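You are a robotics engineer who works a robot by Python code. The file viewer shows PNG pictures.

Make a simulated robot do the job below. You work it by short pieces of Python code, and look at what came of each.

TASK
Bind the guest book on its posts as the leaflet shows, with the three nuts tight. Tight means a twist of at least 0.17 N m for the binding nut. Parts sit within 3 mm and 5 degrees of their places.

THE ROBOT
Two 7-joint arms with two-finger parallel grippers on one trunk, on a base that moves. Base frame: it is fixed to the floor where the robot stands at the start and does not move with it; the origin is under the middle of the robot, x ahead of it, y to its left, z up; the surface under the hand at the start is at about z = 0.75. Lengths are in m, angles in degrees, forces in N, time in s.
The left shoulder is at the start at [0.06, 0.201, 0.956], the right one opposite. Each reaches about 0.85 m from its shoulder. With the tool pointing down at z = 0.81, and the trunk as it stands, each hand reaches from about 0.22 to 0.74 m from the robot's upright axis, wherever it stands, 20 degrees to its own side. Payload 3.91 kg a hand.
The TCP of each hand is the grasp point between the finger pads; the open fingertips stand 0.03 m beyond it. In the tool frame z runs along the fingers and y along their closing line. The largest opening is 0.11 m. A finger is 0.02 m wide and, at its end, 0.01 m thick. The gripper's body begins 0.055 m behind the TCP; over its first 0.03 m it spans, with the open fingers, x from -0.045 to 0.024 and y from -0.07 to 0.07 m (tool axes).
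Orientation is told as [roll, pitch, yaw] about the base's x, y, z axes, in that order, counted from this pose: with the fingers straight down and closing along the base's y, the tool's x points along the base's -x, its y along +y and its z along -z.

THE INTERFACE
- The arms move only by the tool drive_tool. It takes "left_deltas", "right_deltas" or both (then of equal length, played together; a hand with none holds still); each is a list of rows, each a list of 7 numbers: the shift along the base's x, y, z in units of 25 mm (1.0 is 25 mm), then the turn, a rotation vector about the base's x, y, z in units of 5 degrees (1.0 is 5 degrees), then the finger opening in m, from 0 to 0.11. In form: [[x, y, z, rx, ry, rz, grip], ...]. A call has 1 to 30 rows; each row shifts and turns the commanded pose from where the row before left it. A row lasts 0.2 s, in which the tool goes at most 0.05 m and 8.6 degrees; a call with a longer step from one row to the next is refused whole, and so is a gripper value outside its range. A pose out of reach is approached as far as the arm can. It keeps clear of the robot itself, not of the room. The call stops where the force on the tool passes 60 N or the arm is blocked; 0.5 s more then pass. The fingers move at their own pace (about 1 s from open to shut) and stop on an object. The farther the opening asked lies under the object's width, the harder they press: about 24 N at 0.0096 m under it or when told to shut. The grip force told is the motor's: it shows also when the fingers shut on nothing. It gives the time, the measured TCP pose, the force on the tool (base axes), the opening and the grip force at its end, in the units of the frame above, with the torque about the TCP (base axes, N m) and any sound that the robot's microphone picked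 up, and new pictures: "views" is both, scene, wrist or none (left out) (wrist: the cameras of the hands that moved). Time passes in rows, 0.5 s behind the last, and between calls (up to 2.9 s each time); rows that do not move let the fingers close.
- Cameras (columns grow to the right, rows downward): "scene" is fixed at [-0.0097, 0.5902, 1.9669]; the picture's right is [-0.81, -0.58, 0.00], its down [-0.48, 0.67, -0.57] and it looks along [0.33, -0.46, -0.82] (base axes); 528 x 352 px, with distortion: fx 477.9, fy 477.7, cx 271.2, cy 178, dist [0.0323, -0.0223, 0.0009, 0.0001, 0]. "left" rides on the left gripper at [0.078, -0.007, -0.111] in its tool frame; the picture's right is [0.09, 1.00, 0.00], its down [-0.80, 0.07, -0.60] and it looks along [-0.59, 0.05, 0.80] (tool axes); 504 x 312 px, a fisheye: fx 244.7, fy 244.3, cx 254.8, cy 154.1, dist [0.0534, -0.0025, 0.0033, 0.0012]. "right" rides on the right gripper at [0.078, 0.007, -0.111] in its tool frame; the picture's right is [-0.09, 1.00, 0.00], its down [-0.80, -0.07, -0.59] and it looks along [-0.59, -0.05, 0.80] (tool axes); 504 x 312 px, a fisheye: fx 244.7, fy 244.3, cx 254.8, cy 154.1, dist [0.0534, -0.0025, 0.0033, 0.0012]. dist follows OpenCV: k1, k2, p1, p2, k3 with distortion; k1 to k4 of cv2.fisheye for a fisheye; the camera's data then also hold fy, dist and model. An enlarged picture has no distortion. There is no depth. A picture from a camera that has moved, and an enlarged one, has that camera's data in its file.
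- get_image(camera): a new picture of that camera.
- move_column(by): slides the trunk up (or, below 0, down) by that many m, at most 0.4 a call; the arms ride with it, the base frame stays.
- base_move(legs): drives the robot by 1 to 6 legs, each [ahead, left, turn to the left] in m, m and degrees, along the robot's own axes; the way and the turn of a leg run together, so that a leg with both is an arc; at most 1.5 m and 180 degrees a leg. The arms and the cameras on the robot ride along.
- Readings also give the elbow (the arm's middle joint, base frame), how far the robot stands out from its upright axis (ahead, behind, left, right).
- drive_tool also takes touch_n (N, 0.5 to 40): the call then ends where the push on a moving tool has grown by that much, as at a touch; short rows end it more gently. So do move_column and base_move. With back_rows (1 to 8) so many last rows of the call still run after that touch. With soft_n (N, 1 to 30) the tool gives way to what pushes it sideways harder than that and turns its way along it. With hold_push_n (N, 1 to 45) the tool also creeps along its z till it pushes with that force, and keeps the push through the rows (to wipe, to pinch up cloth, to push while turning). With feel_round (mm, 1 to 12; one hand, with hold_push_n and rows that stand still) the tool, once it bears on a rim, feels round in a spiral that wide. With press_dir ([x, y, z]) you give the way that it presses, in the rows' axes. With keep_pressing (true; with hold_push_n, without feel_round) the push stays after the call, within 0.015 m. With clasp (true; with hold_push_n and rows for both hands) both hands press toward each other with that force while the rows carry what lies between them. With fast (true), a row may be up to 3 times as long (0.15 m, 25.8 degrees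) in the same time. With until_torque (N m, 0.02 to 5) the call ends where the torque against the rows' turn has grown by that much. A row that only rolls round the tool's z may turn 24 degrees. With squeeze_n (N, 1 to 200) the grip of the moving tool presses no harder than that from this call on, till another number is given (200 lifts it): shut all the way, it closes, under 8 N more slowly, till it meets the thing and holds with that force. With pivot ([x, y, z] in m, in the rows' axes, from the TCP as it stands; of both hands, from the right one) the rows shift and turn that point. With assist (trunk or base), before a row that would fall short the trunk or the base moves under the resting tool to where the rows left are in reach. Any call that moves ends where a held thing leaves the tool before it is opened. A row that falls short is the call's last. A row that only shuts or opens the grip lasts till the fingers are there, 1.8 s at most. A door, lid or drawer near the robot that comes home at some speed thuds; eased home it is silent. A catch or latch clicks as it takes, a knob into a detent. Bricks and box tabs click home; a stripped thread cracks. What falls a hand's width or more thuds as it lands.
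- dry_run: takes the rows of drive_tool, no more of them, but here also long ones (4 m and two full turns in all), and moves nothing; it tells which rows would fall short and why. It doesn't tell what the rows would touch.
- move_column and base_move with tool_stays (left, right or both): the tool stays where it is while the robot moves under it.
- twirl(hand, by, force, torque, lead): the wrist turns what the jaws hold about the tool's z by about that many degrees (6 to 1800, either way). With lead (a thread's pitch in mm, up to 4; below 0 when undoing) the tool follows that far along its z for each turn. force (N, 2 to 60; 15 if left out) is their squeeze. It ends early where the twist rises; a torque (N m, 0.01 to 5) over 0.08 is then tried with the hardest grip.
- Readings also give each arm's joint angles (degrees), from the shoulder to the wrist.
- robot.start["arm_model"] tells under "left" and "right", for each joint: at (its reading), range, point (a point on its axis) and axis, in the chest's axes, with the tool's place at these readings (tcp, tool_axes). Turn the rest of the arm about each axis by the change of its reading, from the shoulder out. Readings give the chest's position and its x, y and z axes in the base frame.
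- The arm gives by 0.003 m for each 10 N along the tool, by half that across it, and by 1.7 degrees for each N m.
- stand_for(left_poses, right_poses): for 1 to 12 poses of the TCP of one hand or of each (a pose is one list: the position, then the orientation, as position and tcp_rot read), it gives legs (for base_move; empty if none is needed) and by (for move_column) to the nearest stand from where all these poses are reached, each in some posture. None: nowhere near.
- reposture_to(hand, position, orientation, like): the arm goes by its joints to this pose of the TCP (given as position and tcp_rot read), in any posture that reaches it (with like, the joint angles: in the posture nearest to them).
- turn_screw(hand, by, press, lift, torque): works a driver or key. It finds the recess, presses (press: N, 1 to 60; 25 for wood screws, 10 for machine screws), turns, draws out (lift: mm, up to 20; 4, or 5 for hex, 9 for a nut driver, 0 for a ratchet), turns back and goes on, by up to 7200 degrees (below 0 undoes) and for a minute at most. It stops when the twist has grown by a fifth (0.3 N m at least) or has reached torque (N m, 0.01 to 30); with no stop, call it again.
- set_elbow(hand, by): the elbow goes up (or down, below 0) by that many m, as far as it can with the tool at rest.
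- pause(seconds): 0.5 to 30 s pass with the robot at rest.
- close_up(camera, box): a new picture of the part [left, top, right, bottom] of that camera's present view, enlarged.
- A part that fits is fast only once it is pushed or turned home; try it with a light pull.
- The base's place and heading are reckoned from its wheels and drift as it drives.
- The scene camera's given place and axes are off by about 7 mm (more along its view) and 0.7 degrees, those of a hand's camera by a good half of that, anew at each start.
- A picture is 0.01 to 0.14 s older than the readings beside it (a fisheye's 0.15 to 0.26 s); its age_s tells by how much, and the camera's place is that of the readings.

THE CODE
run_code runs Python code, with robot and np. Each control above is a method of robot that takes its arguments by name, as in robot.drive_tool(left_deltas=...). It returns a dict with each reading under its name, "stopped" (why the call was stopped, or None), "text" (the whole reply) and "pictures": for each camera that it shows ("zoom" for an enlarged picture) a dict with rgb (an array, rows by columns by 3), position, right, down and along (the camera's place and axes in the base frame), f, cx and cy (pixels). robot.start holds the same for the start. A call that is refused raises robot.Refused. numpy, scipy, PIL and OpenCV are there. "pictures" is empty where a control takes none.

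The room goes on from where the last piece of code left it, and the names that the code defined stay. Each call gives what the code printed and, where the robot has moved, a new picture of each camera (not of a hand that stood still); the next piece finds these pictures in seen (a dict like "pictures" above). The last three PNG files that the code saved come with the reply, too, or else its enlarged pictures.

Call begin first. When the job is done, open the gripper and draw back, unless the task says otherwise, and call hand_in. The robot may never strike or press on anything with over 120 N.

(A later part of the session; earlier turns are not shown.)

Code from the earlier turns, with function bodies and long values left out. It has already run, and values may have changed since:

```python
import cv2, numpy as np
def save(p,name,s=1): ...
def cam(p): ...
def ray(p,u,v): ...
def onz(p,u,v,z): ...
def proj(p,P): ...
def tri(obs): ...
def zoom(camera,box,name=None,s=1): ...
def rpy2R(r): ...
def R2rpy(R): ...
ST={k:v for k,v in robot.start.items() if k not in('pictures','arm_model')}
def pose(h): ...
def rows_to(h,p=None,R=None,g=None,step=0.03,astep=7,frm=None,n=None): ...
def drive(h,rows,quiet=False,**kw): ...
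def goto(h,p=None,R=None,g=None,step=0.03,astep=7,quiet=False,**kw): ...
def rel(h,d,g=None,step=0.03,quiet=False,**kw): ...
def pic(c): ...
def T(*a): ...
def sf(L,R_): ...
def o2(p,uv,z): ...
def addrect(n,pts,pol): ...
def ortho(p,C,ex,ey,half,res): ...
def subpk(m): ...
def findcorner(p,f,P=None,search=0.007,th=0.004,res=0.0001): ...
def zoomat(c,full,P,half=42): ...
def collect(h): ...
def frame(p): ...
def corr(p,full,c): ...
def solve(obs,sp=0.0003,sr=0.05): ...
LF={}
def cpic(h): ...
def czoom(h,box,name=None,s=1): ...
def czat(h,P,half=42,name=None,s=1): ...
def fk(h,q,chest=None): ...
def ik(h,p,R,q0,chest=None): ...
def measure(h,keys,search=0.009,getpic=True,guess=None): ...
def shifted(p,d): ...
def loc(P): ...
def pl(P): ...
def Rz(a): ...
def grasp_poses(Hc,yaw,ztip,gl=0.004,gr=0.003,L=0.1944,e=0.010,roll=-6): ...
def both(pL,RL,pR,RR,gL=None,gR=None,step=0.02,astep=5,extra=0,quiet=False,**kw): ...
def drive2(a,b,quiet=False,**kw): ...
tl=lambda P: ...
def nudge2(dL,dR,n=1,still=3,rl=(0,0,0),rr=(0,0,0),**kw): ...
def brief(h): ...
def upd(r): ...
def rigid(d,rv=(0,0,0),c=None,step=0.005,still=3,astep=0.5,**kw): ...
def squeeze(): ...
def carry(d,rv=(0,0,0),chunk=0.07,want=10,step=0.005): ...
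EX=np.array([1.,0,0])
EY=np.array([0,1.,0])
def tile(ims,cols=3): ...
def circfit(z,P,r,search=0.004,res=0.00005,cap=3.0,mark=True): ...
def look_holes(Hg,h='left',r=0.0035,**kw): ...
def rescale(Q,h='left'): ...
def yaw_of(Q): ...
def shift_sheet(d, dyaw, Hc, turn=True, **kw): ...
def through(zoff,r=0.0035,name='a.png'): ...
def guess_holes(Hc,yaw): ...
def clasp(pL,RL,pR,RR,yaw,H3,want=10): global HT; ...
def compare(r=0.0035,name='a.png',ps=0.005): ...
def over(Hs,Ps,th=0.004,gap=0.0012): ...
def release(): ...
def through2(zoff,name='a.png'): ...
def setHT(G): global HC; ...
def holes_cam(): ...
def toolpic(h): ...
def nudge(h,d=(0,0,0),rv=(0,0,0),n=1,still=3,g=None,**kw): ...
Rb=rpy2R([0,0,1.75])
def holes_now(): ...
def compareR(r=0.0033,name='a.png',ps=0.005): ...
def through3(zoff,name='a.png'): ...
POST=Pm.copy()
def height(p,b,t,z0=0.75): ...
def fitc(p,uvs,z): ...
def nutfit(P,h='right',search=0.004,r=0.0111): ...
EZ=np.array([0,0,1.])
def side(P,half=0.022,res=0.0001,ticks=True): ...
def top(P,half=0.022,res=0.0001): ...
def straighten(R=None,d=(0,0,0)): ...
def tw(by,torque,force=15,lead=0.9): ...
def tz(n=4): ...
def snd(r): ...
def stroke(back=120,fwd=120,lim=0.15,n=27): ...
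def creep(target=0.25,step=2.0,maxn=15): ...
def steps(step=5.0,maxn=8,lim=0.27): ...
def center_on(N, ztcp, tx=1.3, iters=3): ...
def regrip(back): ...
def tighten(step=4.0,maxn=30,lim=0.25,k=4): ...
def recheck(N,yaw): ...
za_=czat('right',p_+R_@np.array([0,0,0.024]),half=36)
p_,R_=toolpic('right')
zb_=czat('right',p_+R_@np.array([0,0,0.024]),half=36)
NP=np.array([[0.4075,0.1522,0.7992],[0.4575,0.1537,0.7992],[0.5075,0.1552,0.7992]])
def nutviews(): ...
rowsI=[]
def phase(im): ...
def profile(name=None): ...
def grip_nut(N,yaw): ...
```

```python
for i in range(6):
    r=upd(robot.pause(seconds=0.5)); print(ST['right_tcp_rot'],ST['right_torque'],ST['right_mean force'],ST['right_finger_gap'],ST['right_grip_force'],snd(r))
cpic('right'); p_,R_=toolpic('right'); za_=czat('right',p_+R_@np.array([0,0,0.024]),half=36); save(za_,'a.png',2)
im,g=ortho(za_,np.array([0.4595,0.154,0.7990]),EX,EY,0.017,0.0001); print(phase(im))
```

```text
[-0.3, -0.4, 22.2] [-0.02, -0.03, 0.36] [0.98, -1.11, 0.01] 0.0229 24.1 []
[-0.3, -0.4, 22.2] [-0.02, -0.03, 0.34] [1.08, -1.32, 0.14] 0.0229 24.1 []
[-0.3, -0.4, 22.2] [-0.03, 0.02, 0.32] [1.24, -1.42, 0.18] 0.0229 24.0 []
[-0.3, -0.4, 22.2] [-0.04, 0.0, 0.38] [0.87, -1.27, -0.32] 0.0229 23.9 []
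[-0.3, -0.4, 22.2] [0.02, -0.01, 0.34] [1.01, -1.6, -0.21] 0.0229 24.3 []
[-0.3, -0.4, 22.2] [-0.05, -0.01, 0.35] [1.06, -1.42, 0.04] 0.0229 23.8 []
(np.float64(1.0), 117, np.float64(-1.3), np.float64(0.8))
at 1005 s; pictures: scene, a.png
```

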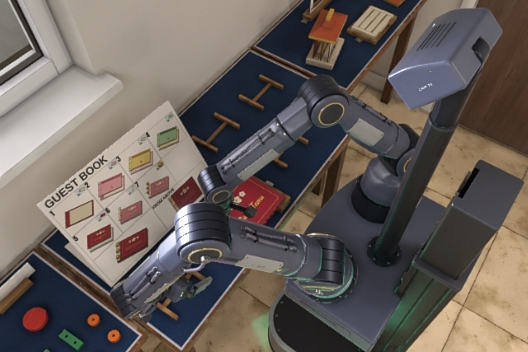

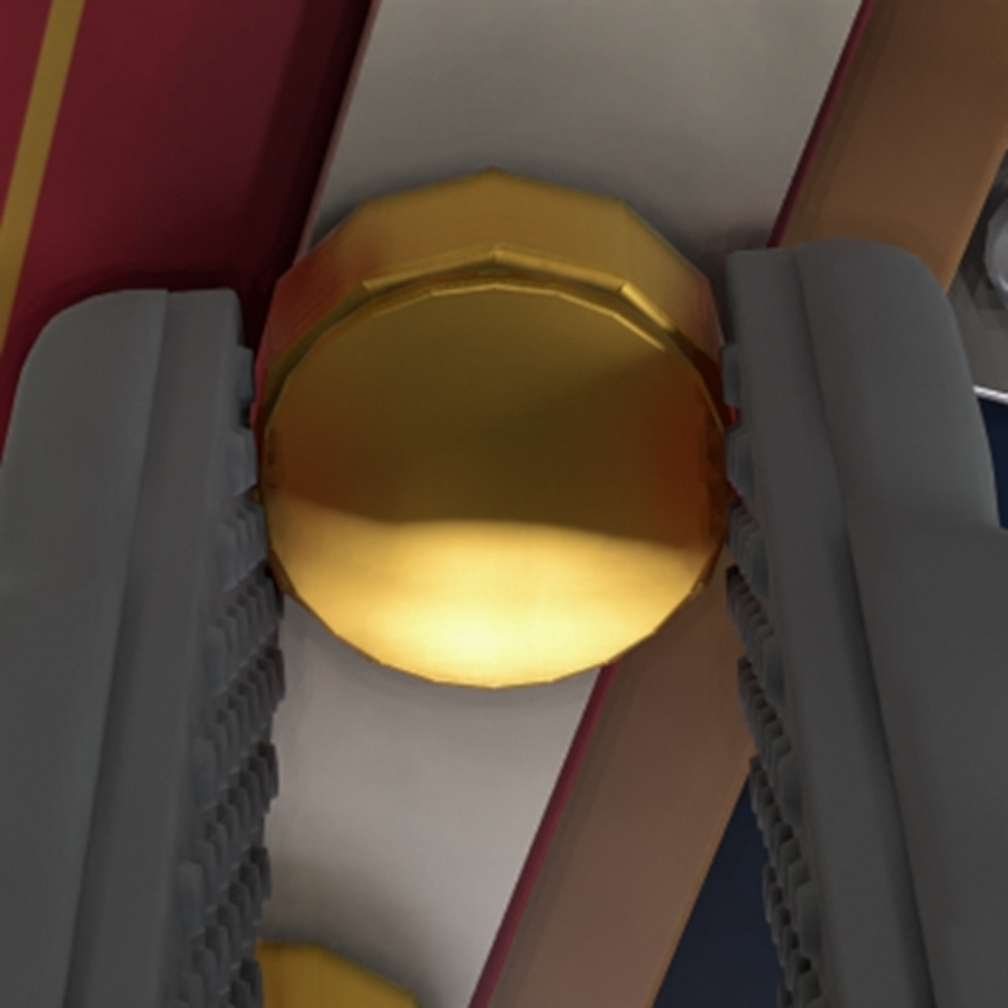

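```python
def to_seat(step=3.0,maxn=50,lim=0.33):
    ts=[];log=[]
    for i in range(maxn):
        r=nudge('right',rv=(0,0,-step),n=1,still=0,quiet=True); ts.append(ST['right_torque'][2]); g=ST['right_finger_gap']
        log.append(f"{ST['right_tcp_rot'][2]}:{ts[-1]}:{g*1000:.1f}")
        if r['stopped'] or snd(r): print(r['stopped'],snd(r)); break
        if ts[-1]>=lim or (ts[-1]>0.2 and g>0.02275 and i>3): break
    print('  '.join(log)); print(brief('right'))
nudge('right',rv=(0,0,2.5),still=1)
grip_nut([0.409,0.152],95.3)
to_seat(maxn=48); print('strip underside',profile())
save(cpic('right'),'a.png')
```

```text
r t=1005.7 p=[0.4613, 0.1557, 0.8247] r=[-0.2, -0.3, 23.5] F=[0.1, -1.3, -0.8] T=[-0.01, -0.01, -0.11] gap=0.0229 gf=23.5 stop=None
nut [0.408  0.1527 0.8002] 0.85 [-0.2511  0.0247 38.6459] z 0.8389 [ 0.0828  0.0719 95.3506]
nut [0.4091 0.1524 0.8005] 0.87 [ 0.3792 -0.0064 37.1466] z 0.8374 [-0.015   0.0808 95.301 ]
r t=1017.2 p=[0.409, 0.1527, 0.8246] r=[0.3, 0.0, 95.0] F=[-0.24, -0.07, 0.15] T=[-0.01, 0.01, 0.03] gap=0.0224 gf=24.5 stop=None
92.5:0.17:22.4  89.4:0.22:22.4  86.5:0.19:22.4  83.6:0.24:22.4  80.5:0.23:22.4  77.6:0.23:22.4  74.3:0.19:22.4  71.6:0.22:22.4  68.4:0.23:22.4  65.5:0.22:22.4  62.6:0.26:22.4  59.4:0.27:22.4  56.7:0.29:22.4  53.5:0.26:22.4  50.5:0.28:22.4  47.6:0.31:22.4  44.5:0.29:22.4  41.6:0.28:22.4  38.4:0.34:22.4
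r t=1027.8 p=[0.4095, 0.1522, 0.8245] r=[0.3, 0.0, 38.4] F=[3.2, -0.2, 0.5] T=[0.02, -0.04, 0.34] gap=0.0224 gf=24.1 stop=None
strip underside [787.   787.2  787.4  787.55]
at 1028 s; pictures: scene, right, a.png
```

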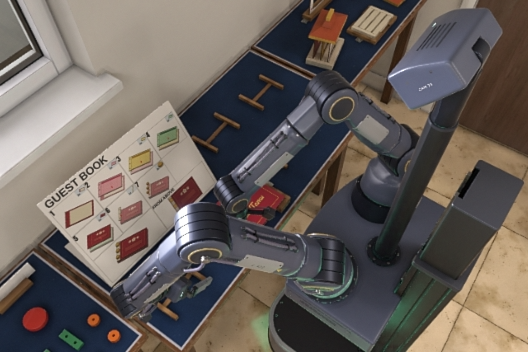

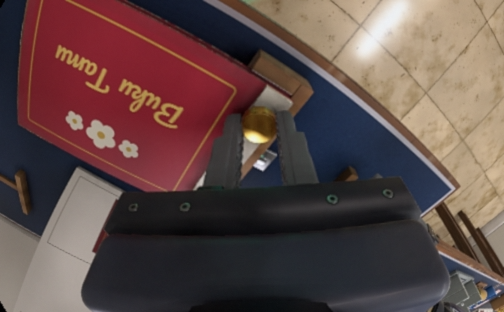

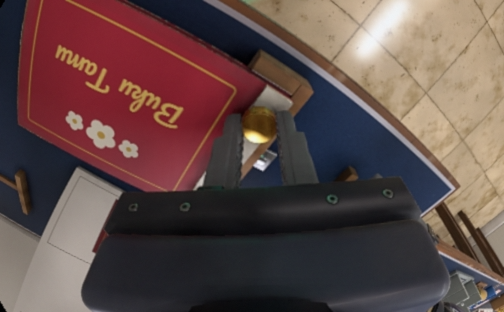

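```python
def to_seat(step=2.0,maxn=30,lim=0.40):
    ts=[];log=[]
    for i in range(maxn):
        r=nudge('right',rv=(0,0,-step),n=1,still=0,quiet=True); ts.append(ST['right_torque'][2]); g=ST['right_finger_gap']
        log.append(f"{ST['right_tcp_rot'][2]}:{ts[-1]}:{g*1000:.1f}")
        if r['stopped'] or snd(r): print(r['stopped'],snd(r)); break
        if ts[-1]>=lim or (ts[-1]>0.2 and g>0.02265): break
    print('  '.join(log)); print(brief('right'))
to_seat(maxn=20)
```

```text
36.4:0.31:22.4  34.7:0.35:22.4  32.5:0.33:22.4  30.5:0.33:22.4  28.3:0.32:22.4  26.9:0.32:22.4  24.8:0.32:22.4  22.8:0.34:22.4  20.7:0.34:22.4  18.8:0.36:22.4  16.8:0.37:22.4  14.9:0.39:22.7
r t=1033.3 p=[0.4099, 0.1527, 0.8237] r=[0.1, 0.0, 14.9] F=[1.7, -3.3, 2.1] T=[-0.16, -0.03, 0.39] gap=0.0227 gf=23.7 stop=None
at 1033 s; pictures: scene, right
```

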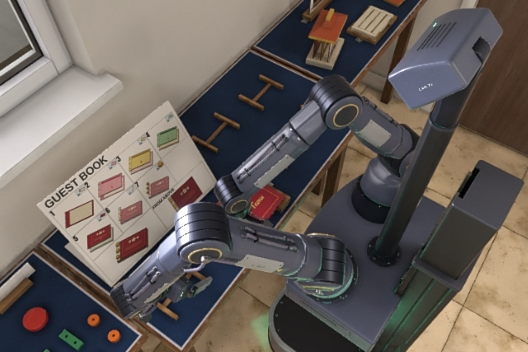

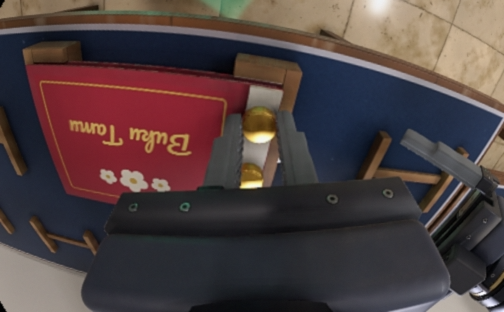

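```python
nudge('right',rv=(0,0,1.5),still=1)
grip_nut([0.509,0.155],110.9)
to_seat(step=3,maxn=36,lim=0.40); print('strip underside',profile())
save(cpic('right'),'a.png')
```

```text
r t=1033.7 p=[0.4098, 0.1527, 0.8237] r=[0.0, 0.0, 15.0] F=[0.7, -3.0, 2.5] T=[-0.03, -0.03, -0.01] gap=0.0227 gf=23.9 stop=None
nut [0.5072 0.1577 0.8008] 0.72 [-0.8856  0.0908 37.8936] z 0.8382 [ -0.0827  -0.1982 110.6249]
nut [0.5089 0.1569 0.8001] 0.8 [ 1.2186 -0.0402 35.6423] z 0.8359 [ -0.1913  -0.1963 110.58  ]
r t=1046.8 p=[0.5095, 0.1557, 0.8257] r=[-0.1, 0.0, 110.6] F=[-0.08, -0.4, 0.13] T=[0.01, 0.01, -0.02] gap=0.0227 gf=24.4 stop=None
107.8:0.21:22.7
r t=1047.4 p=[0.5094, 0.1556, 0.8257] r=[-0.3, -0.1, 107.8] F=[2.1, 0.1, -0.9] T=[0.05, -0.05, 0.21] gap=0.0227 gf=24.3 stop=None
strip underside [786.95 787.15 787.35 787.55]
at 1047 s; pictures: scene, right, a.png
```

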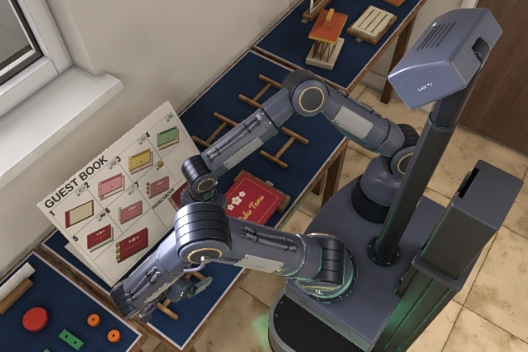

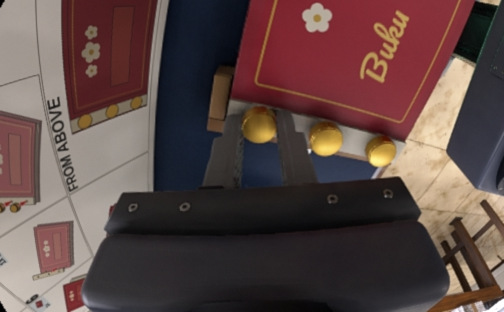

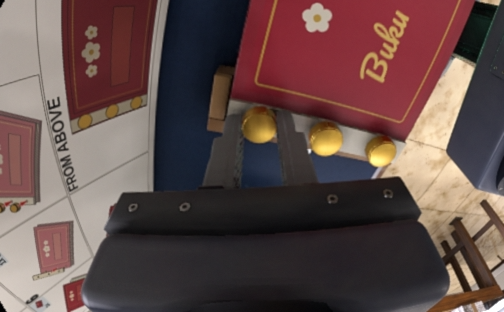

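```python
def to_seat(step=2.0,maxn=30,lim=0.40):
    ts=[];log=[];gmin=ST['right_finger_gap']
    for i in range(maxn):
        r=nudge('right',rv=(0,0,-step),n=1,still=0,quiet=True); ts.append(ST['right_torque'][2]); g=ST['right_finger_gap']; gmin=min(g,gmin)
        log.append(f"{ST['right_tcp_rot'][2]}:{ts[-1]}:{g*1000:.1f}")
        if r['stopped'] or snd(r): print(r['stopped'],snd(r)); break
        if ts[-1]>=lim or g>gmin+0.00025: break
    print('  '.join(log)); print(brief('right'))
to_seat(step=3,maxn=30,lim=0.40)
```

```text
105.1:0.27:22.7  102.0:0.2:22.7  99.2:0.27:22.7  95.8:0.24:22.7  93.2:0.24:22.7  90.0:0.26:22.7  86.9:0.24:22.7  84.2:0.27:22.7  81.1:0.25:22.7  78.1:0.27:22.7  74.8:0.26:22.7  72.5:0.31:22.7  69.3:0.32:22.7  66.4:0.29:22.7  63.2:0.29:22.7  60.2:0.32:22.7  57.4:0.34:22.7  54.2:0.38:22.7  51.1:0.32:22.7  48.2:0.37:22.7  45.3:0.36:22.7  42.4:0.35:22.7  39.5:0.36:22.8  36.4:0.38:22.8  33.4:0.39:22.8  29.8:0.17:22.8  27.4:0.34:23.1
r t=1060.2 p=[0.508, 0.1552, 0.8238] r=[-0.3, -0.4, 27.4] F=[2.5, -1.4, 2.3] T=[0.03, -0.03, 0.34] gap=0.0231 gf=24.1 stop=None
at 1060 s; pictures: scene, right
```

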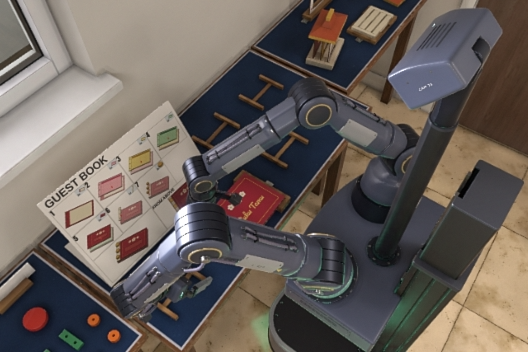

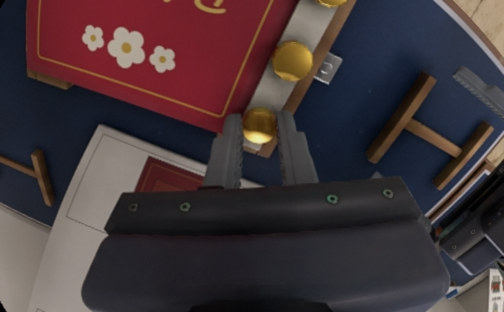

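```python
nudge('right',rv=(0,0,1.5),still=1)
grip_nut([0.459,0.153],70.7)
to_seat(step=1.5,maxn=12,lim=0.40); print('strip underside',profile())
save(cpic('right'),'a.png')
```

```text
r t=1060.7 p=[0.5079, 0.1552, 0.8238] r=[-0.3, -0.2, 27.9] F=[1.5, -1.2, 2.4] T=[-0.02, -0.01, -0.01] gap=0.023 gf=24.3 stop=None
nut [0.4576 0.1552 0.7996] 0.69 [-1.1275  0.615  37.5955] z 0.8379 [ 0.1057  0.0706 70.5764]
nut [0.4578 0.1544 0.8001] 0.72 [ 1.228  -1.2578 36.4871] z 0.8368 [ 0.142   0.1544 70.5759]
r t=1072.0 p=[0.4593, 0.1558, 0.8261] r=[0.1, 0.2, 70.6] F=[-0.43, 0.23, 0.19] T=[0.01, 0.06, -0.03] gap=0.0226 gf=24.2 stop=None
70.0:0.22:22.6  68.5:0.32:22.6  67.2:0.37:22.7  65.1:0.34:23.0
r t=1073.9 p=[0.4594, 0.1557, 0.826] r=[0.2, 0.1, 65.1] F=[-0.8, -0.7, 2.4] T=[-0.03, -0.02, 0.34] gap=0.023 gf=23.6 stop=None
strip underside [787.05 787.15 787.25 787.4 ]
at 1074 s; pictures: scene, right, a.png
```

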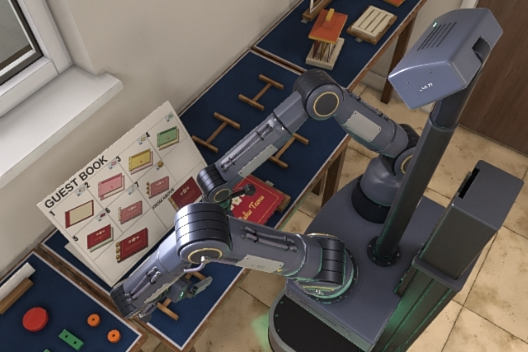

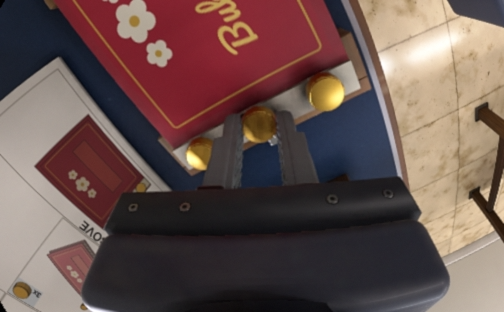

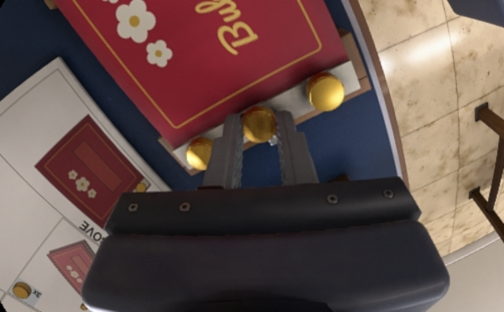

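```python
log=[]
for i in range(16):
    r=nudge('right',rv=(0,0,1.5),n=1,still=0,quiet=True); log.append(f"{ST['right_tcp_rot'][2]}:{ST['right_torque'][2]}:{ST['right_finger_gap']*1000:.1f}")
    if r['stopped'] or snd(r): print(r['stopped'],snd(r)); break
print('  '.join(log))
to_seat(step=1.5,maxn=22,lim=0.42)
```

```text
66.0:0.0:22.9  67.6:-0.01:22.9  68.8:-0.15:22.8  70.6:-0.14:22.3  71.9:-0.12:22.3  73.4:-0.08:22.3  75.1:-0.14:22.3  76.5:-0.14:22.3  77.8:-0.12:22.3  79.8:-0.12:22.3  81.0:-0.08:22.3  82.5:-0.11:22.3  83.6:-0.1:22.3  85.6:-0.12:22.3  86.9:-0.11:22.3  88.4:-0.13:22.3
87.8:0.11:22.3  86.0:0.14:22.3  84.7:0.13:22.3  83.0:0.17:22.3  81.6:0.15:22.3  80.0:0.12:22.3  78.8:0.13:22.3  77.0:0.16:22.3  75.8:0.13:22.3  74.0:0.15:22.3  72.7:0.18:22.3  71.0:0.15:22.3  69.8:0.22:22.3  68.4:0.35:22.7
r t=1086.5 p=[0.4597, 0.1553, 0.8259] r=[0.0, 0.0, 68.4] F=[2.8, 0.9, 2.0] T=[0.05, -0.06, 0.35] gap=0.0227 gf=23.8 stop=None
at 1086 s; pictures: scene, right
```

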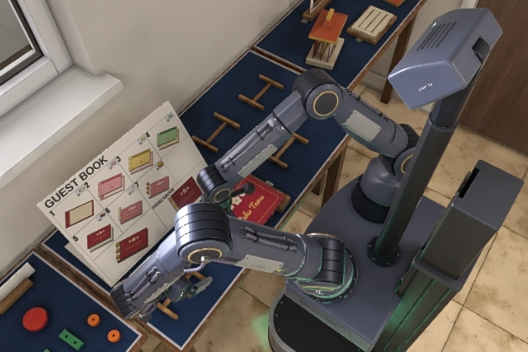

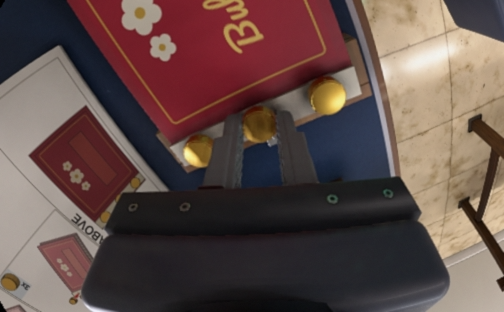

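```python
nudge('right',rv=(0,0,1.0),still=1,quiet=True)
nudge('right',g=0.037,still=3,quiet=True); nudge('right',[0,0,0.04],n=4,still=1,quiet=True)
goto('right',[0.455,0.10,0.89],Rb,quiet=True)
nudge('left',[0.006,-0.045,-0.008],n=6,touch_n=3)
upd(robot.pause(seconds=1.0))
def nutsides():
    cpic('left'); out=[]
    for x_ in (0.4085,0.4585,0.5085):
        C=np.array([x_,0.1537+(x_-0.4585)*0.03,0.795]); z=czat('left',C,half=24)
        cam=z['position']; d=C-cam; d[2]=0; d/=np.linalg.norm(d); e=np.cross(d,EZ)
        im,g=ortho(z,C,e,-EZ,0.016,0.00004); out.append(np.ascontiguousarray((255*(im/255.)**0.65).astype(np.uint8))[100:700,150:650])
    return out
ns=nutsides(); save(tile(ns,3),'a.png'); print(LF['left']['position'])
```

```text
l t=1094.8 p=[0.4656, 0.2566, 0.7965] r=[0.5, -48.2, -90.2] F=[0.0, 0.2, 0.08] T=[0.01, 0.0, -0.02] gap=0.1099 gf=0.0 stop=None
[0.4588 0.3939 0.8113]
at 1096 s; pictures: scene, right, left, a.png
```

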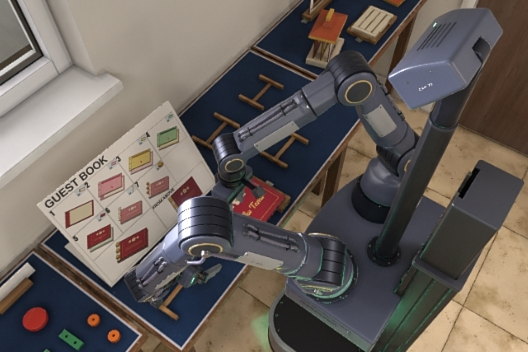

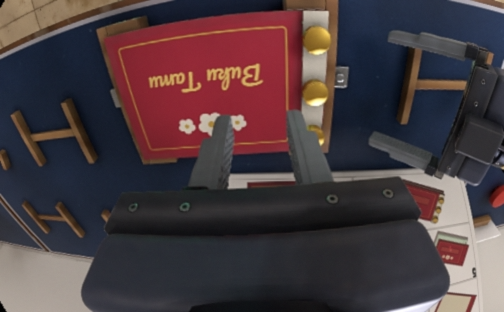

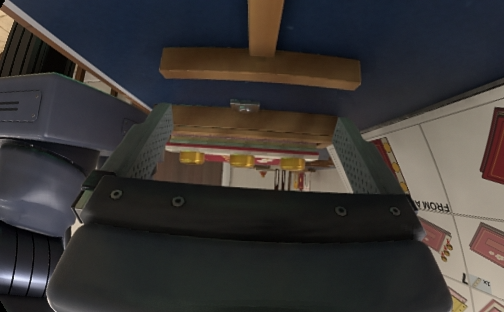

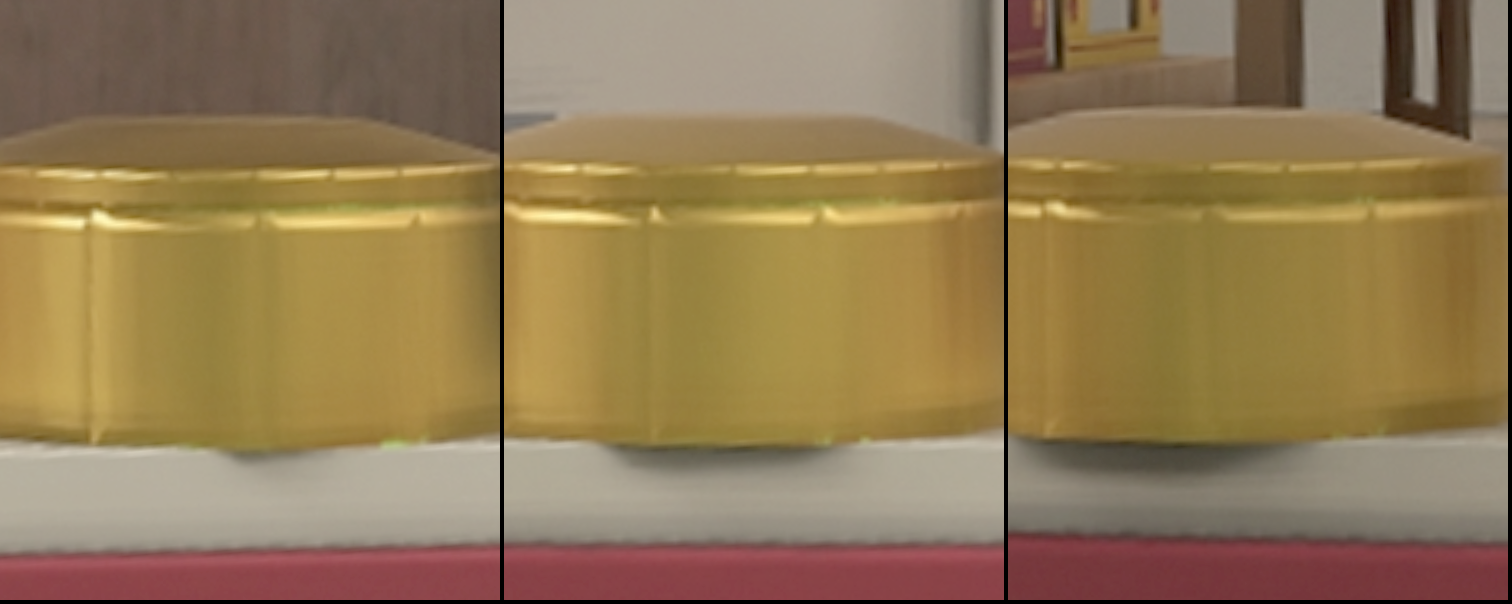

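```python
nudge('left',[0,0.02,0.002],n=3,quiet=True)
PM=np.array([0.4585,0.1537,0.797])
grip_nut([0.459,0.1535],-19.5)
def unstroke(ang=135,again=True):
    r=nudge('right',[0,0,0.0008*ang/360],rv=(0,0,ang),n=int(np.ceil(ang/8)),still=2,quiet=True,until_torque=0.3)
    s=f"{ST['right_tcp_rot'][2]} T={ST['right_torque'][2]} F={ST['right_mean force']} gap={ST['right_finger_gap']} z={ST['right_position'][2]} {r['stopped']} {snd(r)}"
    if r['stopped'] or snd(r) or not again: print(s); return not(r['stopped'] or snd(r))
    nudge('right',g=0.034,still=3,quiet=True); nudge('right',rv=(0,0,-ang),n=7,still=1,quiet=True); nudge('right',g=0.0,still=2,quiet=True)
    print(s,'| regrip',ST['right_tcp_rot'][2],ST['right_finger_gap']); return True
tot=0
for i in range(9):
    if not unstroke(): break
    tot+=135
print(tot)
a=side(PM,half=0.02,res=0.00005); save(a,'a.png')
```

```text
nut [0.4572 0.1549 0.8006] 0.81 [-0.019  -0.5762 37.7093] z 0.838 [  0.1163   0.1955 -19.5251]
nut [0.4573 0.1549 0.8006] 0.81 [-0.0567 -0.6008 37.8098] z 0.8381 [  0.125    0.1936 -19.5228]
r t=1105.9 p=[0.4601, 0.1531, 0.8242] r=[-0.2, 0.3, -19.6] F=[0.52, -0.01, 0.08] T=[-0.04, 0.02, 0.0] gap=0.0226 gf=23.8 stop=None
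115.2 T=-0.01 F=[-2.39, 2.4, 0.2] gap=0.0225 z=0.8244 None [] | regrip -20.0 0.0224
115.1 T=-0.07 F=[1.33, 0.68, 0.2] gap=0.0223 z=0.8244 None [] | regrip -19.6 0.0224
115.3 T=0.01 F=[1.92, 1.06, 1.54] gap=0.0222 z=0.8258 None [] | regrip -20.2 0.0227
115.3 T=0.0 F=[-1.42, -0.67, -0.09] gap=0.0224 z=0.8225 None [] | regrip -20.1 0.0225
115.1 T=0.05 F=[-0.34, -1.87, -0.23] gap=0.0225 z=0.8256 None [] | regrip -19.9 0.0226
115.0 T=0.02 F=[-0.73, -1.12, 2.43] gap=0.0224 z=0.8247 None [] | regrip -20.0 0.0227
115.0 T=-0.02 F=[-1.33, -1.13, 0.41] gap=0.0227 z=0.8231 None [] | regrip -20.2 0.0223
115.1 T=-0.01 F=[-0.06, -0.84, 2.54] gap=0.0225 z=0.8259 None [] | regrip -20.4 0.0224
115.2 T=-0.05 F=[-2.46, 1.1, 4.29] gap=0.0224 z=0.8265 None [] | regrip -20.5 0.0226
1215
at 1183 s; pictures: scene, right, left, a.png
```

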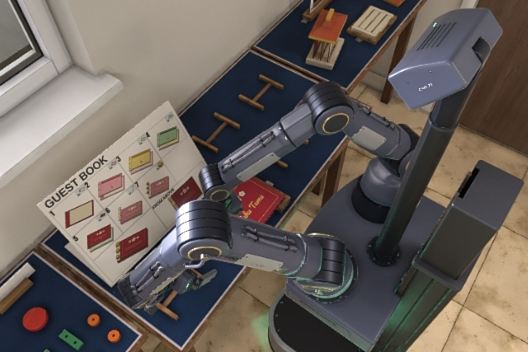

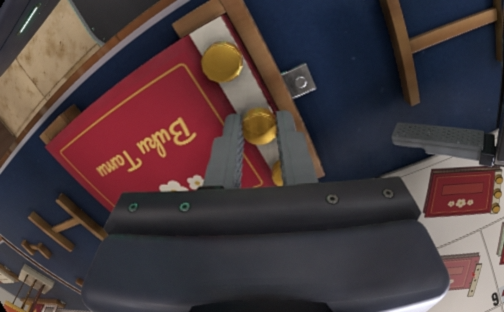

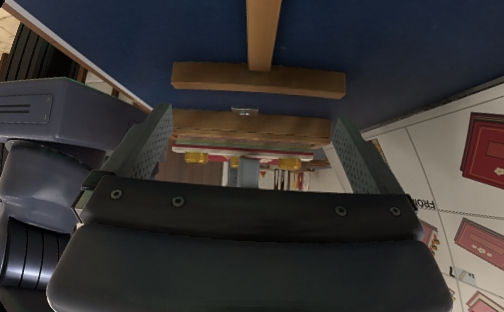

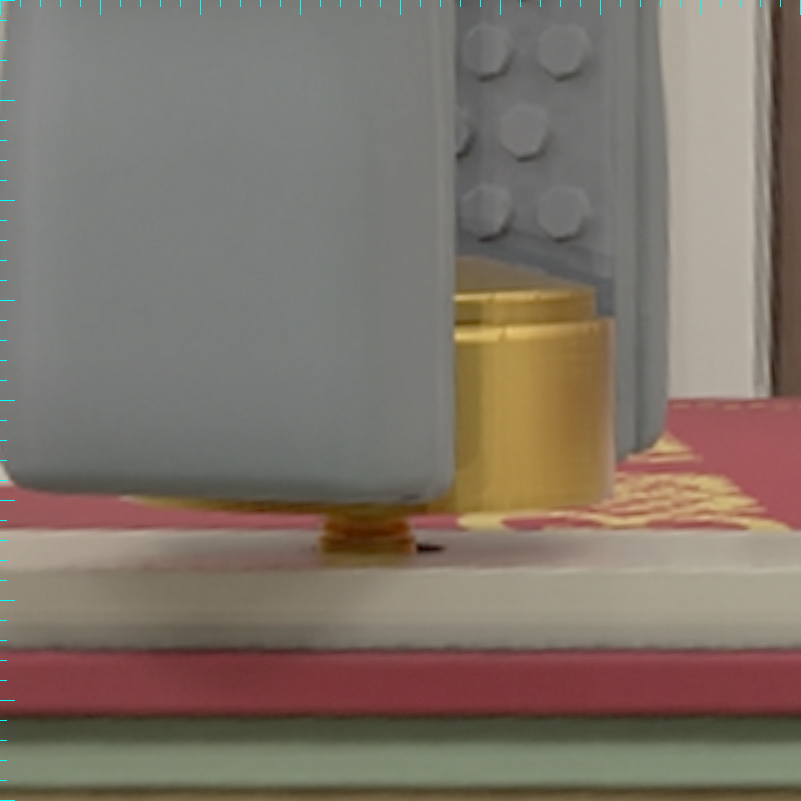

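```python
nudge('right',g=0.034,still=3,quiet=True); nudge('right',[0,0,0.0015],still=1,quiet=True); nudge('right',g=0.0,still=2)
def pulltest(d=0.0012):
    nudge('right',[0,0,d],still=3,quiet=True); f=ST['right_mean force'][2]; z=ST['right_position'][2]
    return f,z
def gap_px():
    im=side(PM,half=0.02,res=0.00005); return im
ims=[]
f,z=pulltest(); print(f,z)
for i in range(6):
    r=nudge('right',[0,0,0.00005],rv=(0,0,22.5),n=4,still=3,quiet=True,until_torque=0.2); tot+=22.5
    print(tot,ST['right_tcp_rot'][2],ST['right_torque'][2],ST['right_mean force'],ST['right_position'][2],r['stopped'],snd(r))
    ims.append(gap_px()[240:700:1,100:650])
    if r['stopped']: break
save(tile(ims,3),'a.png')
```

```text
r t=1186.0 p=[0.4601, 0.1531, 0.826] r=[-0.1, 0.2, -20.5] F=[-0.41, -0.61, 0.05] T=[-0.03, 0.04, -0.01] gap=0.0226 gf=24.1 stop=None
-0.23 0.827
1237.5 2.0 -0.01 [0.14, 0.39, -0.77] 0.8274 None []
1260.0 24.9 0.04 [0.07, 0.36, -0.66] 0.8267 None []
1282.5 47.2 0.05 [-0.24, 0.61, -0.56] 0.8271 None []
1305.0 69.7 0.02 [-0.07, 0.0, -0.96] 0.827 None []
1327.5 92.1 -0.05 [0.11, 0.67, -0.66] 0.827 None []
1350.0 114.8 -0.04 [-0.01, -0.05, -1.0] 0.8267 None []
at 1197 s; pictures: scene, right, a.png
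```

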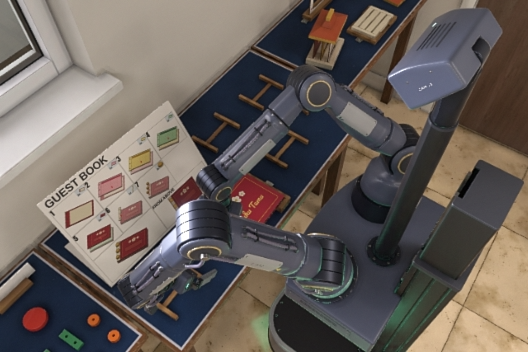

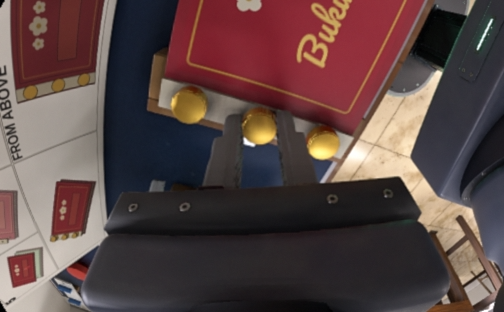

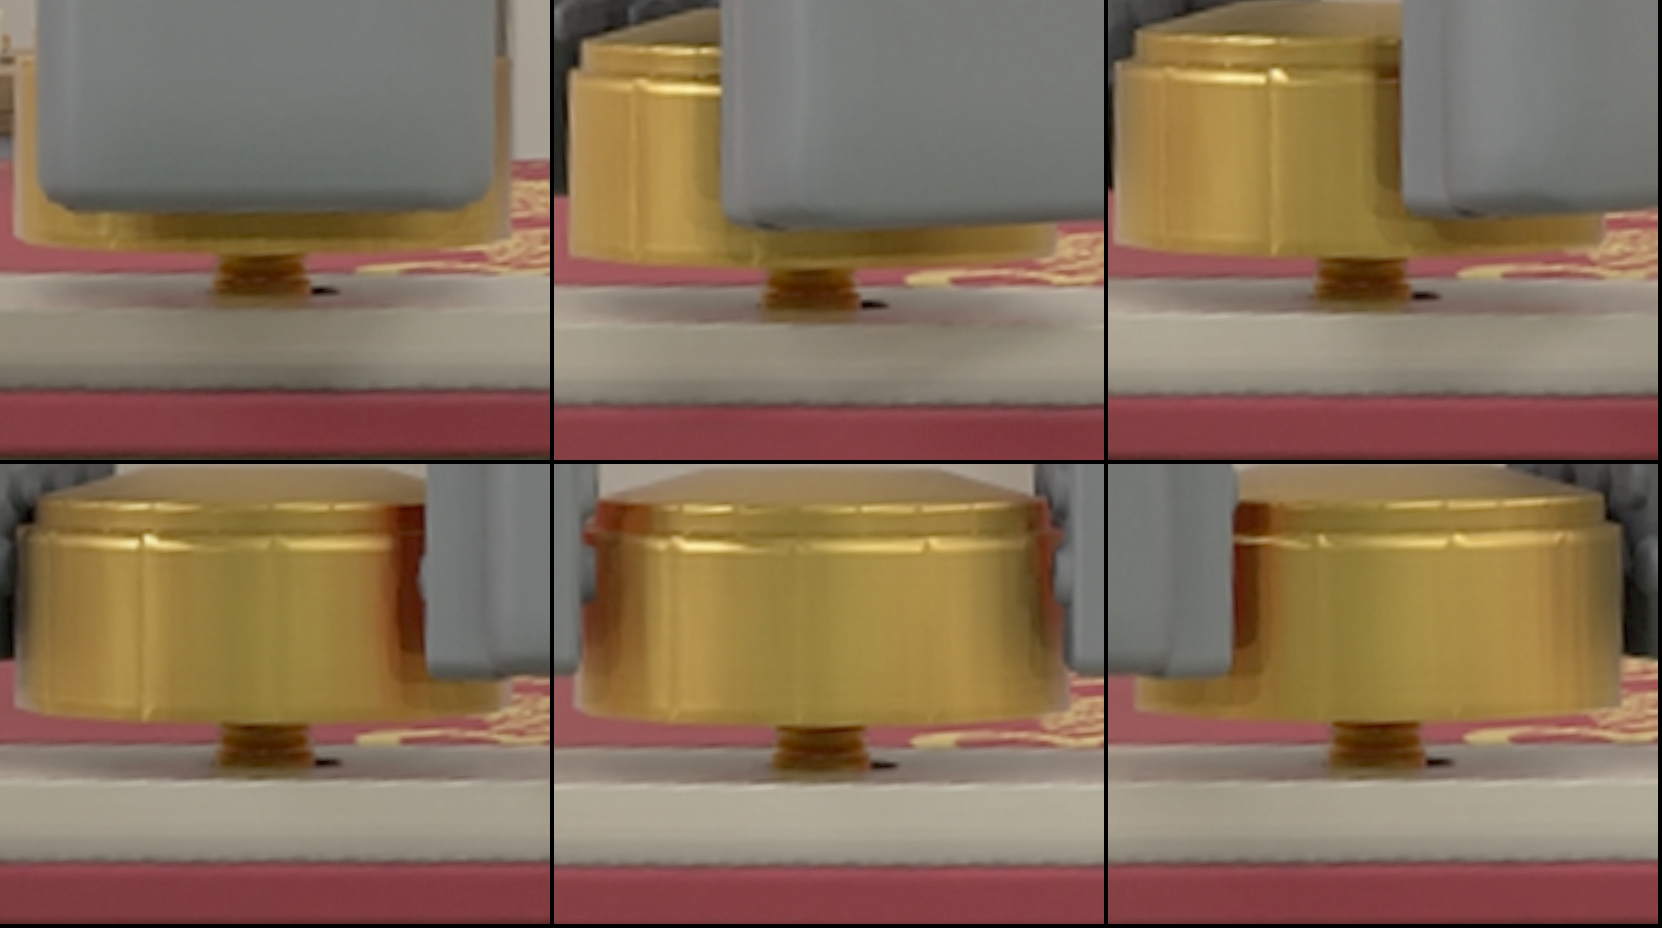

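```python
nudge('right',g=0.034,still=3,quiet=True); nudge('right',rv=(0,0,-135),n=7,still=1,quiet=True); nudge('right',g=0.0,still=2)
f,z=pulltest(0.0015); print(f,z)
ims=[]
for i in range(6):
    r=nudge('right',[0,0,0.00005],rv=(0,0,22.5),n=4,still=3,quiet=True,until_torque=0.2); tot+=22.5
    print(tot,ST['right_tcp_rot'][2],ST['right_torque'][2],ST['right_mean force'],ST['right_position'][2],r['stopped'],snd(r))
    ims.append(gap_px()[240:700:1,100:650])
    if r['stopped']: break
save(tile(ims,3),'a.png')
```

```text
r t=1201.9 p=[0.4596, 0.1529, 0.8274] r=[0.2, 0.2, -20.5] F=[0.31, 0.55, -0.02] T=[0.04, -0.01, -0.02] gap=0.0225 gf=24.1 stop=None
-3.08 0.8274
1372.5 2.3 0.05 [-0.01, -0.7, -4.21] 0.8269 None []
1395.0 24.8 0.02 [0.38, -0.72, -4.17] 0.8269 None []
1417.5 46.9 0.03 [0.26, 0.42, -4.14] 0.827 None []
1440.0 69.8 0.01 [0.09, 0.02, -3.69] 0.827 None []
1462.5 92.2 -0.05 [0.08, 0.03, -3.56] 0.8277 None []
1485.0 114.3 -0.01 [0.44, 0.48, -0.53] 0.829 None []
at 1212 s; pictures: scene, a.png
```

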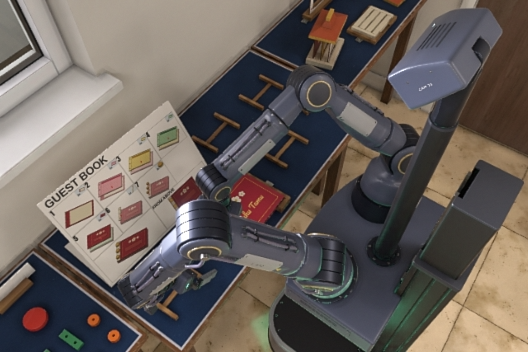

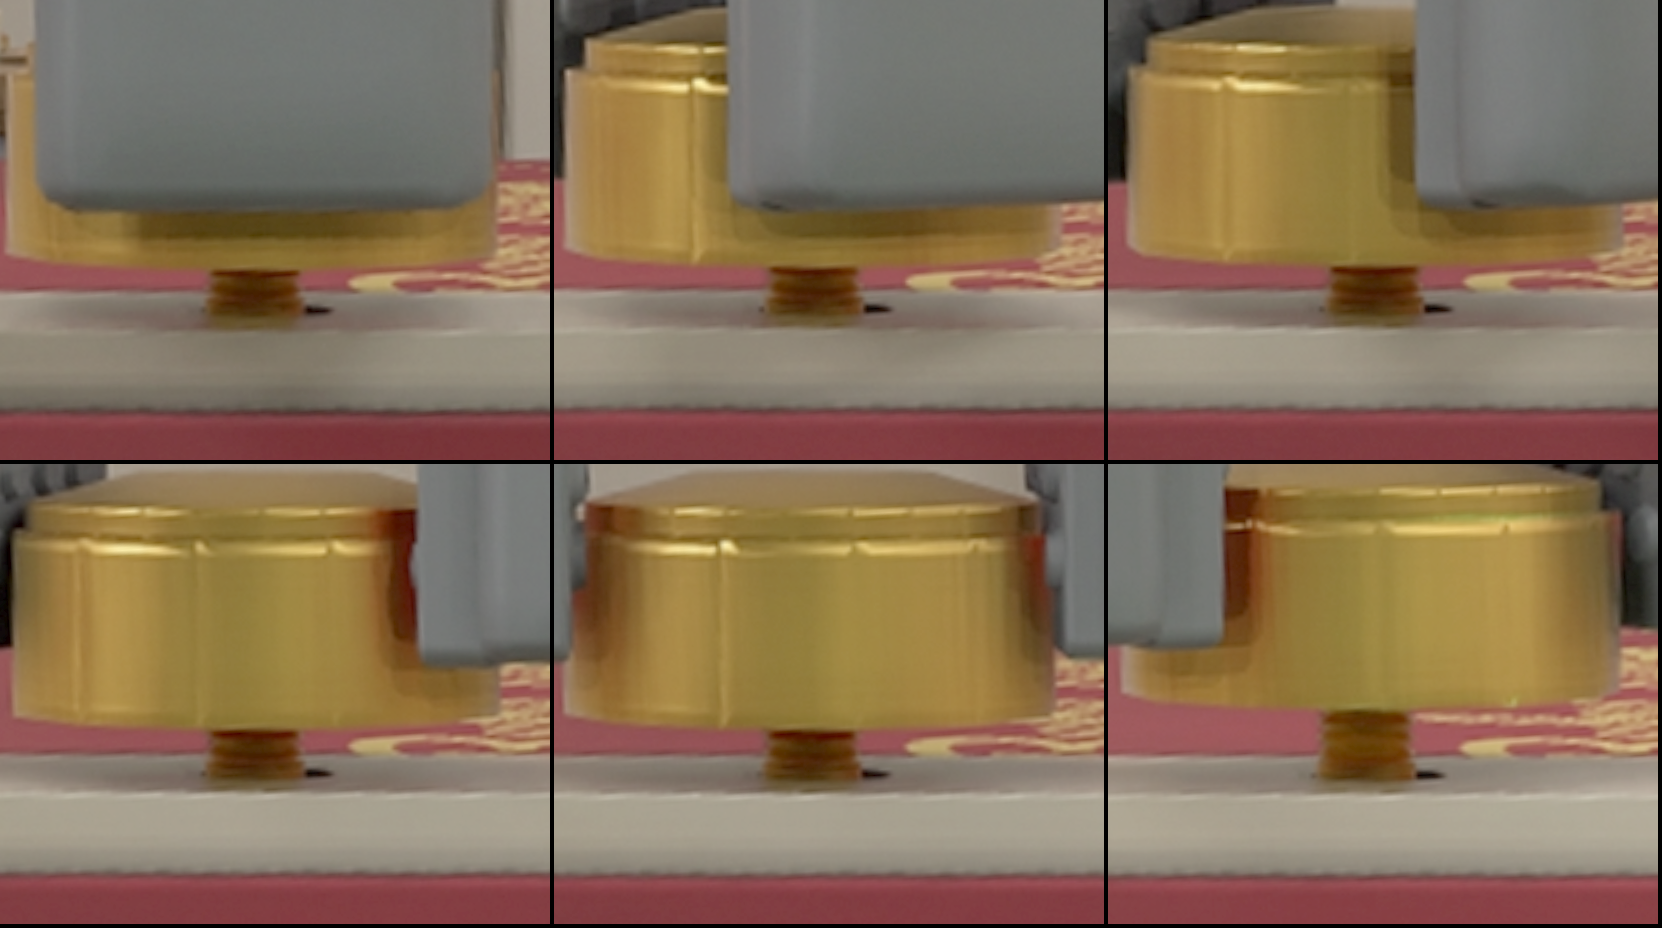

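```python
nudge('right',[0,0,0.001],rv=(0,0,-22.3),n=3,still=3)
i0=gap_px()[200:700,100:650]
nudge('right',[0,0,-0.0036],n=1,still=3)
i1=gap_px()[200:700,100:650]
nudge('right',[0,0,0.002],n=2,still=3)
i2=gap_px()[200:700,100:650]
save(tile([i0,i1,i2],3),'a.png')
```

```text
r t=1213.1 p=[0.4604, 0.1538, 0.8288] r=[0.3, 0.4, 92.3] F=[0.06, 0.17, -0.34] T=[0.01, 0.03, 0.01] gap=0.0225 gf=24.4 stop=None
r t=1214.0 p=[0.4604, 0.1542, 0.8267] r=[0.1, 0.3, 92.4] F=[0.65, 0.35, 4.07] T=[0.0, 0.0, 0.03] gap=0.0225 gf=23.4 stop=None
r t=1215.1 p=[0.4605, 0.1542, 0.8267] r=[0.2, 0.3, 92.4] F=[-1.64, 1.3, 2.52] T=[0.05, 0.0, 0.03] gap=0.0225 gf=23.6 stop=None
at 1215 s; pictures: scene, right, a.png
```

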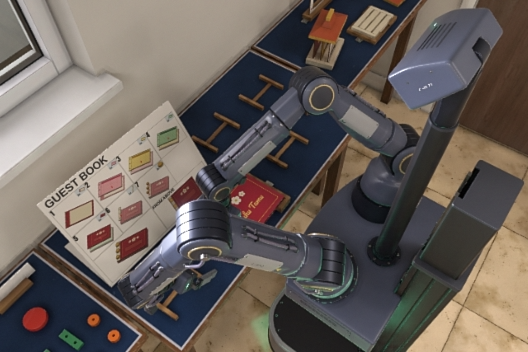

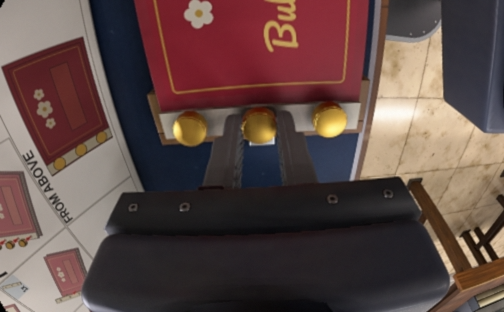

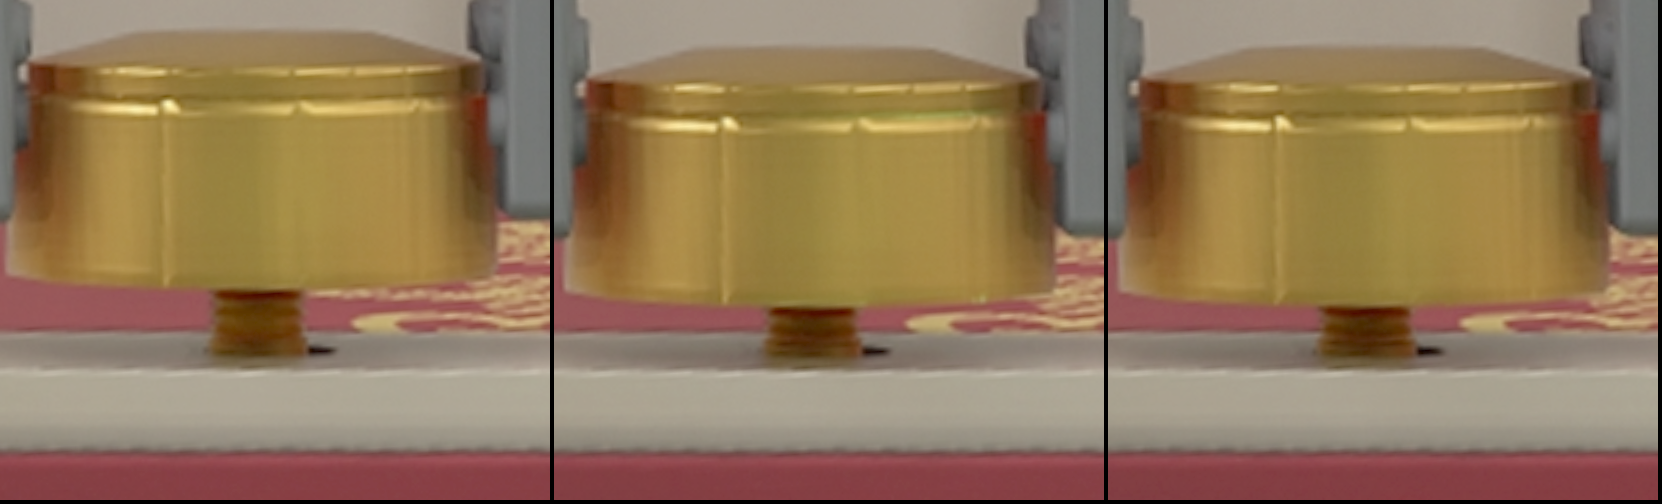

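```python
nudge('right',[0,0,0.0015],n=2,still=3)
nudge('right',[0,0,0.001],n=2,still=3)
i3=gap_px()[200:700,100:650]; save(tile([i1,i3],2),'a.png')
```

```text
r t=1216.2 p=[0.4597, 0.1529, 0.8285] r=[0.2, 0.3, 92.4] F=[-0.66, 0.85, -2.01] T=[0.02, -0.03, 0.02] gap=0.0225 gf=24.1 stop=None
r t=1217.5 p=[0.4592, 0.1545, 0.8296] r=[0.2, 0.3, 92.4] F=[0.33, 0.23, -0.41] T=[0.01, 0.01, 0.01] gap=0.0225 gf=24.3 stop=None
at 1218 s; pictures: scene, a.png
```

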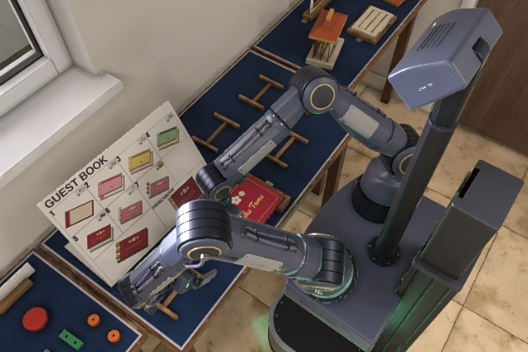

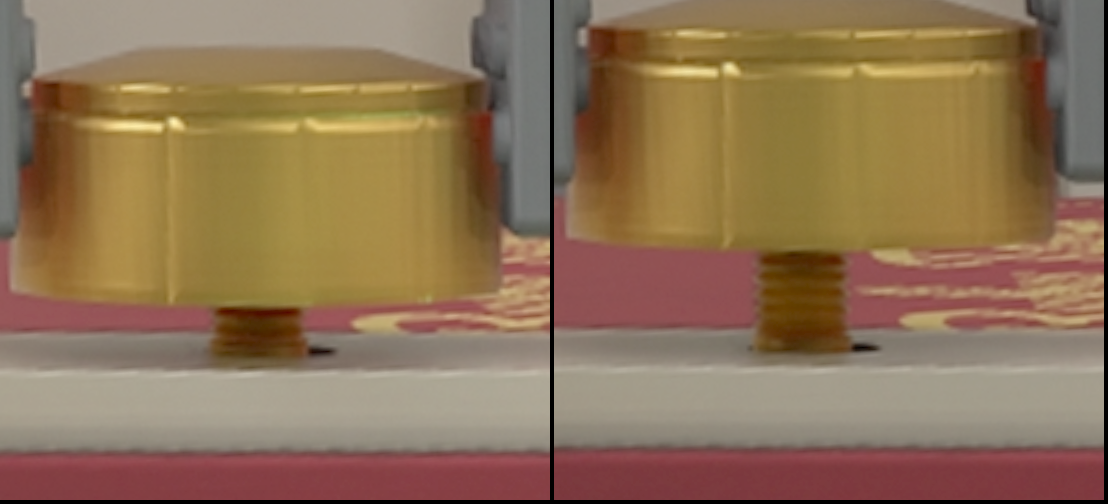

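```python
def gapmm():
    im=gap_px().astype(float); cols=slice(450,520)
    s=im[:,cols].mean(1); s=cv2.GaussianBlur(s,(0,0),sigmaX=0.01,sigmaY=2)
    def edge(sig,lo,hi):
        d=np.gradient(sig); k=lo+d[lo:hi].argmax(); return k+0.5*(d[k-1]-d[k+1])/(d[k-1]-2*d[k]+d[k+1])
    nb=edge(s[:,2],400,530); sb=edge(-s[:,1],620,690)
    return round((sb-nb)*0.05,3),im.astype(np.uint8)[200:700,100:650]
print('free',gapmm()[0]); ims=[]
for n,d in ((1,0.0045),(10,0.0045),(1,0.008)):
    if d>0.005: nudge('right',[0,0,d-0.0045],still=1,quiet=True)
    nudge('right',[0,0,-d],n=n,still=3,quiet=True); F=ST['right_mean force']; g,im=gapmm(); ims.append(im); print(n,d,F,g)
    nudge('right',[0,0,0.0045],n=3,still=3,quiet=True); print('  lifted',ST['right_mean force'],gapmm()[0])
save(tile(ims,3),'a.png')
```

```text
free 9.7
1 0.0045 [0.11, -0.67, 5.49] 6.81
  lifted [0.26, -0.3, -0.32] 9.712
10 0.0045 [0.12, -0.3, 2.0] 6.79
  lifted [0.17, 0.25, -0.43] 8.026
1 0.008 [-0.87, 1.28, 1.73] 6.766
  lifted [0.16, -0.02, -0.32] 6.813
at 1227 s; pictures: scene, a.png
```

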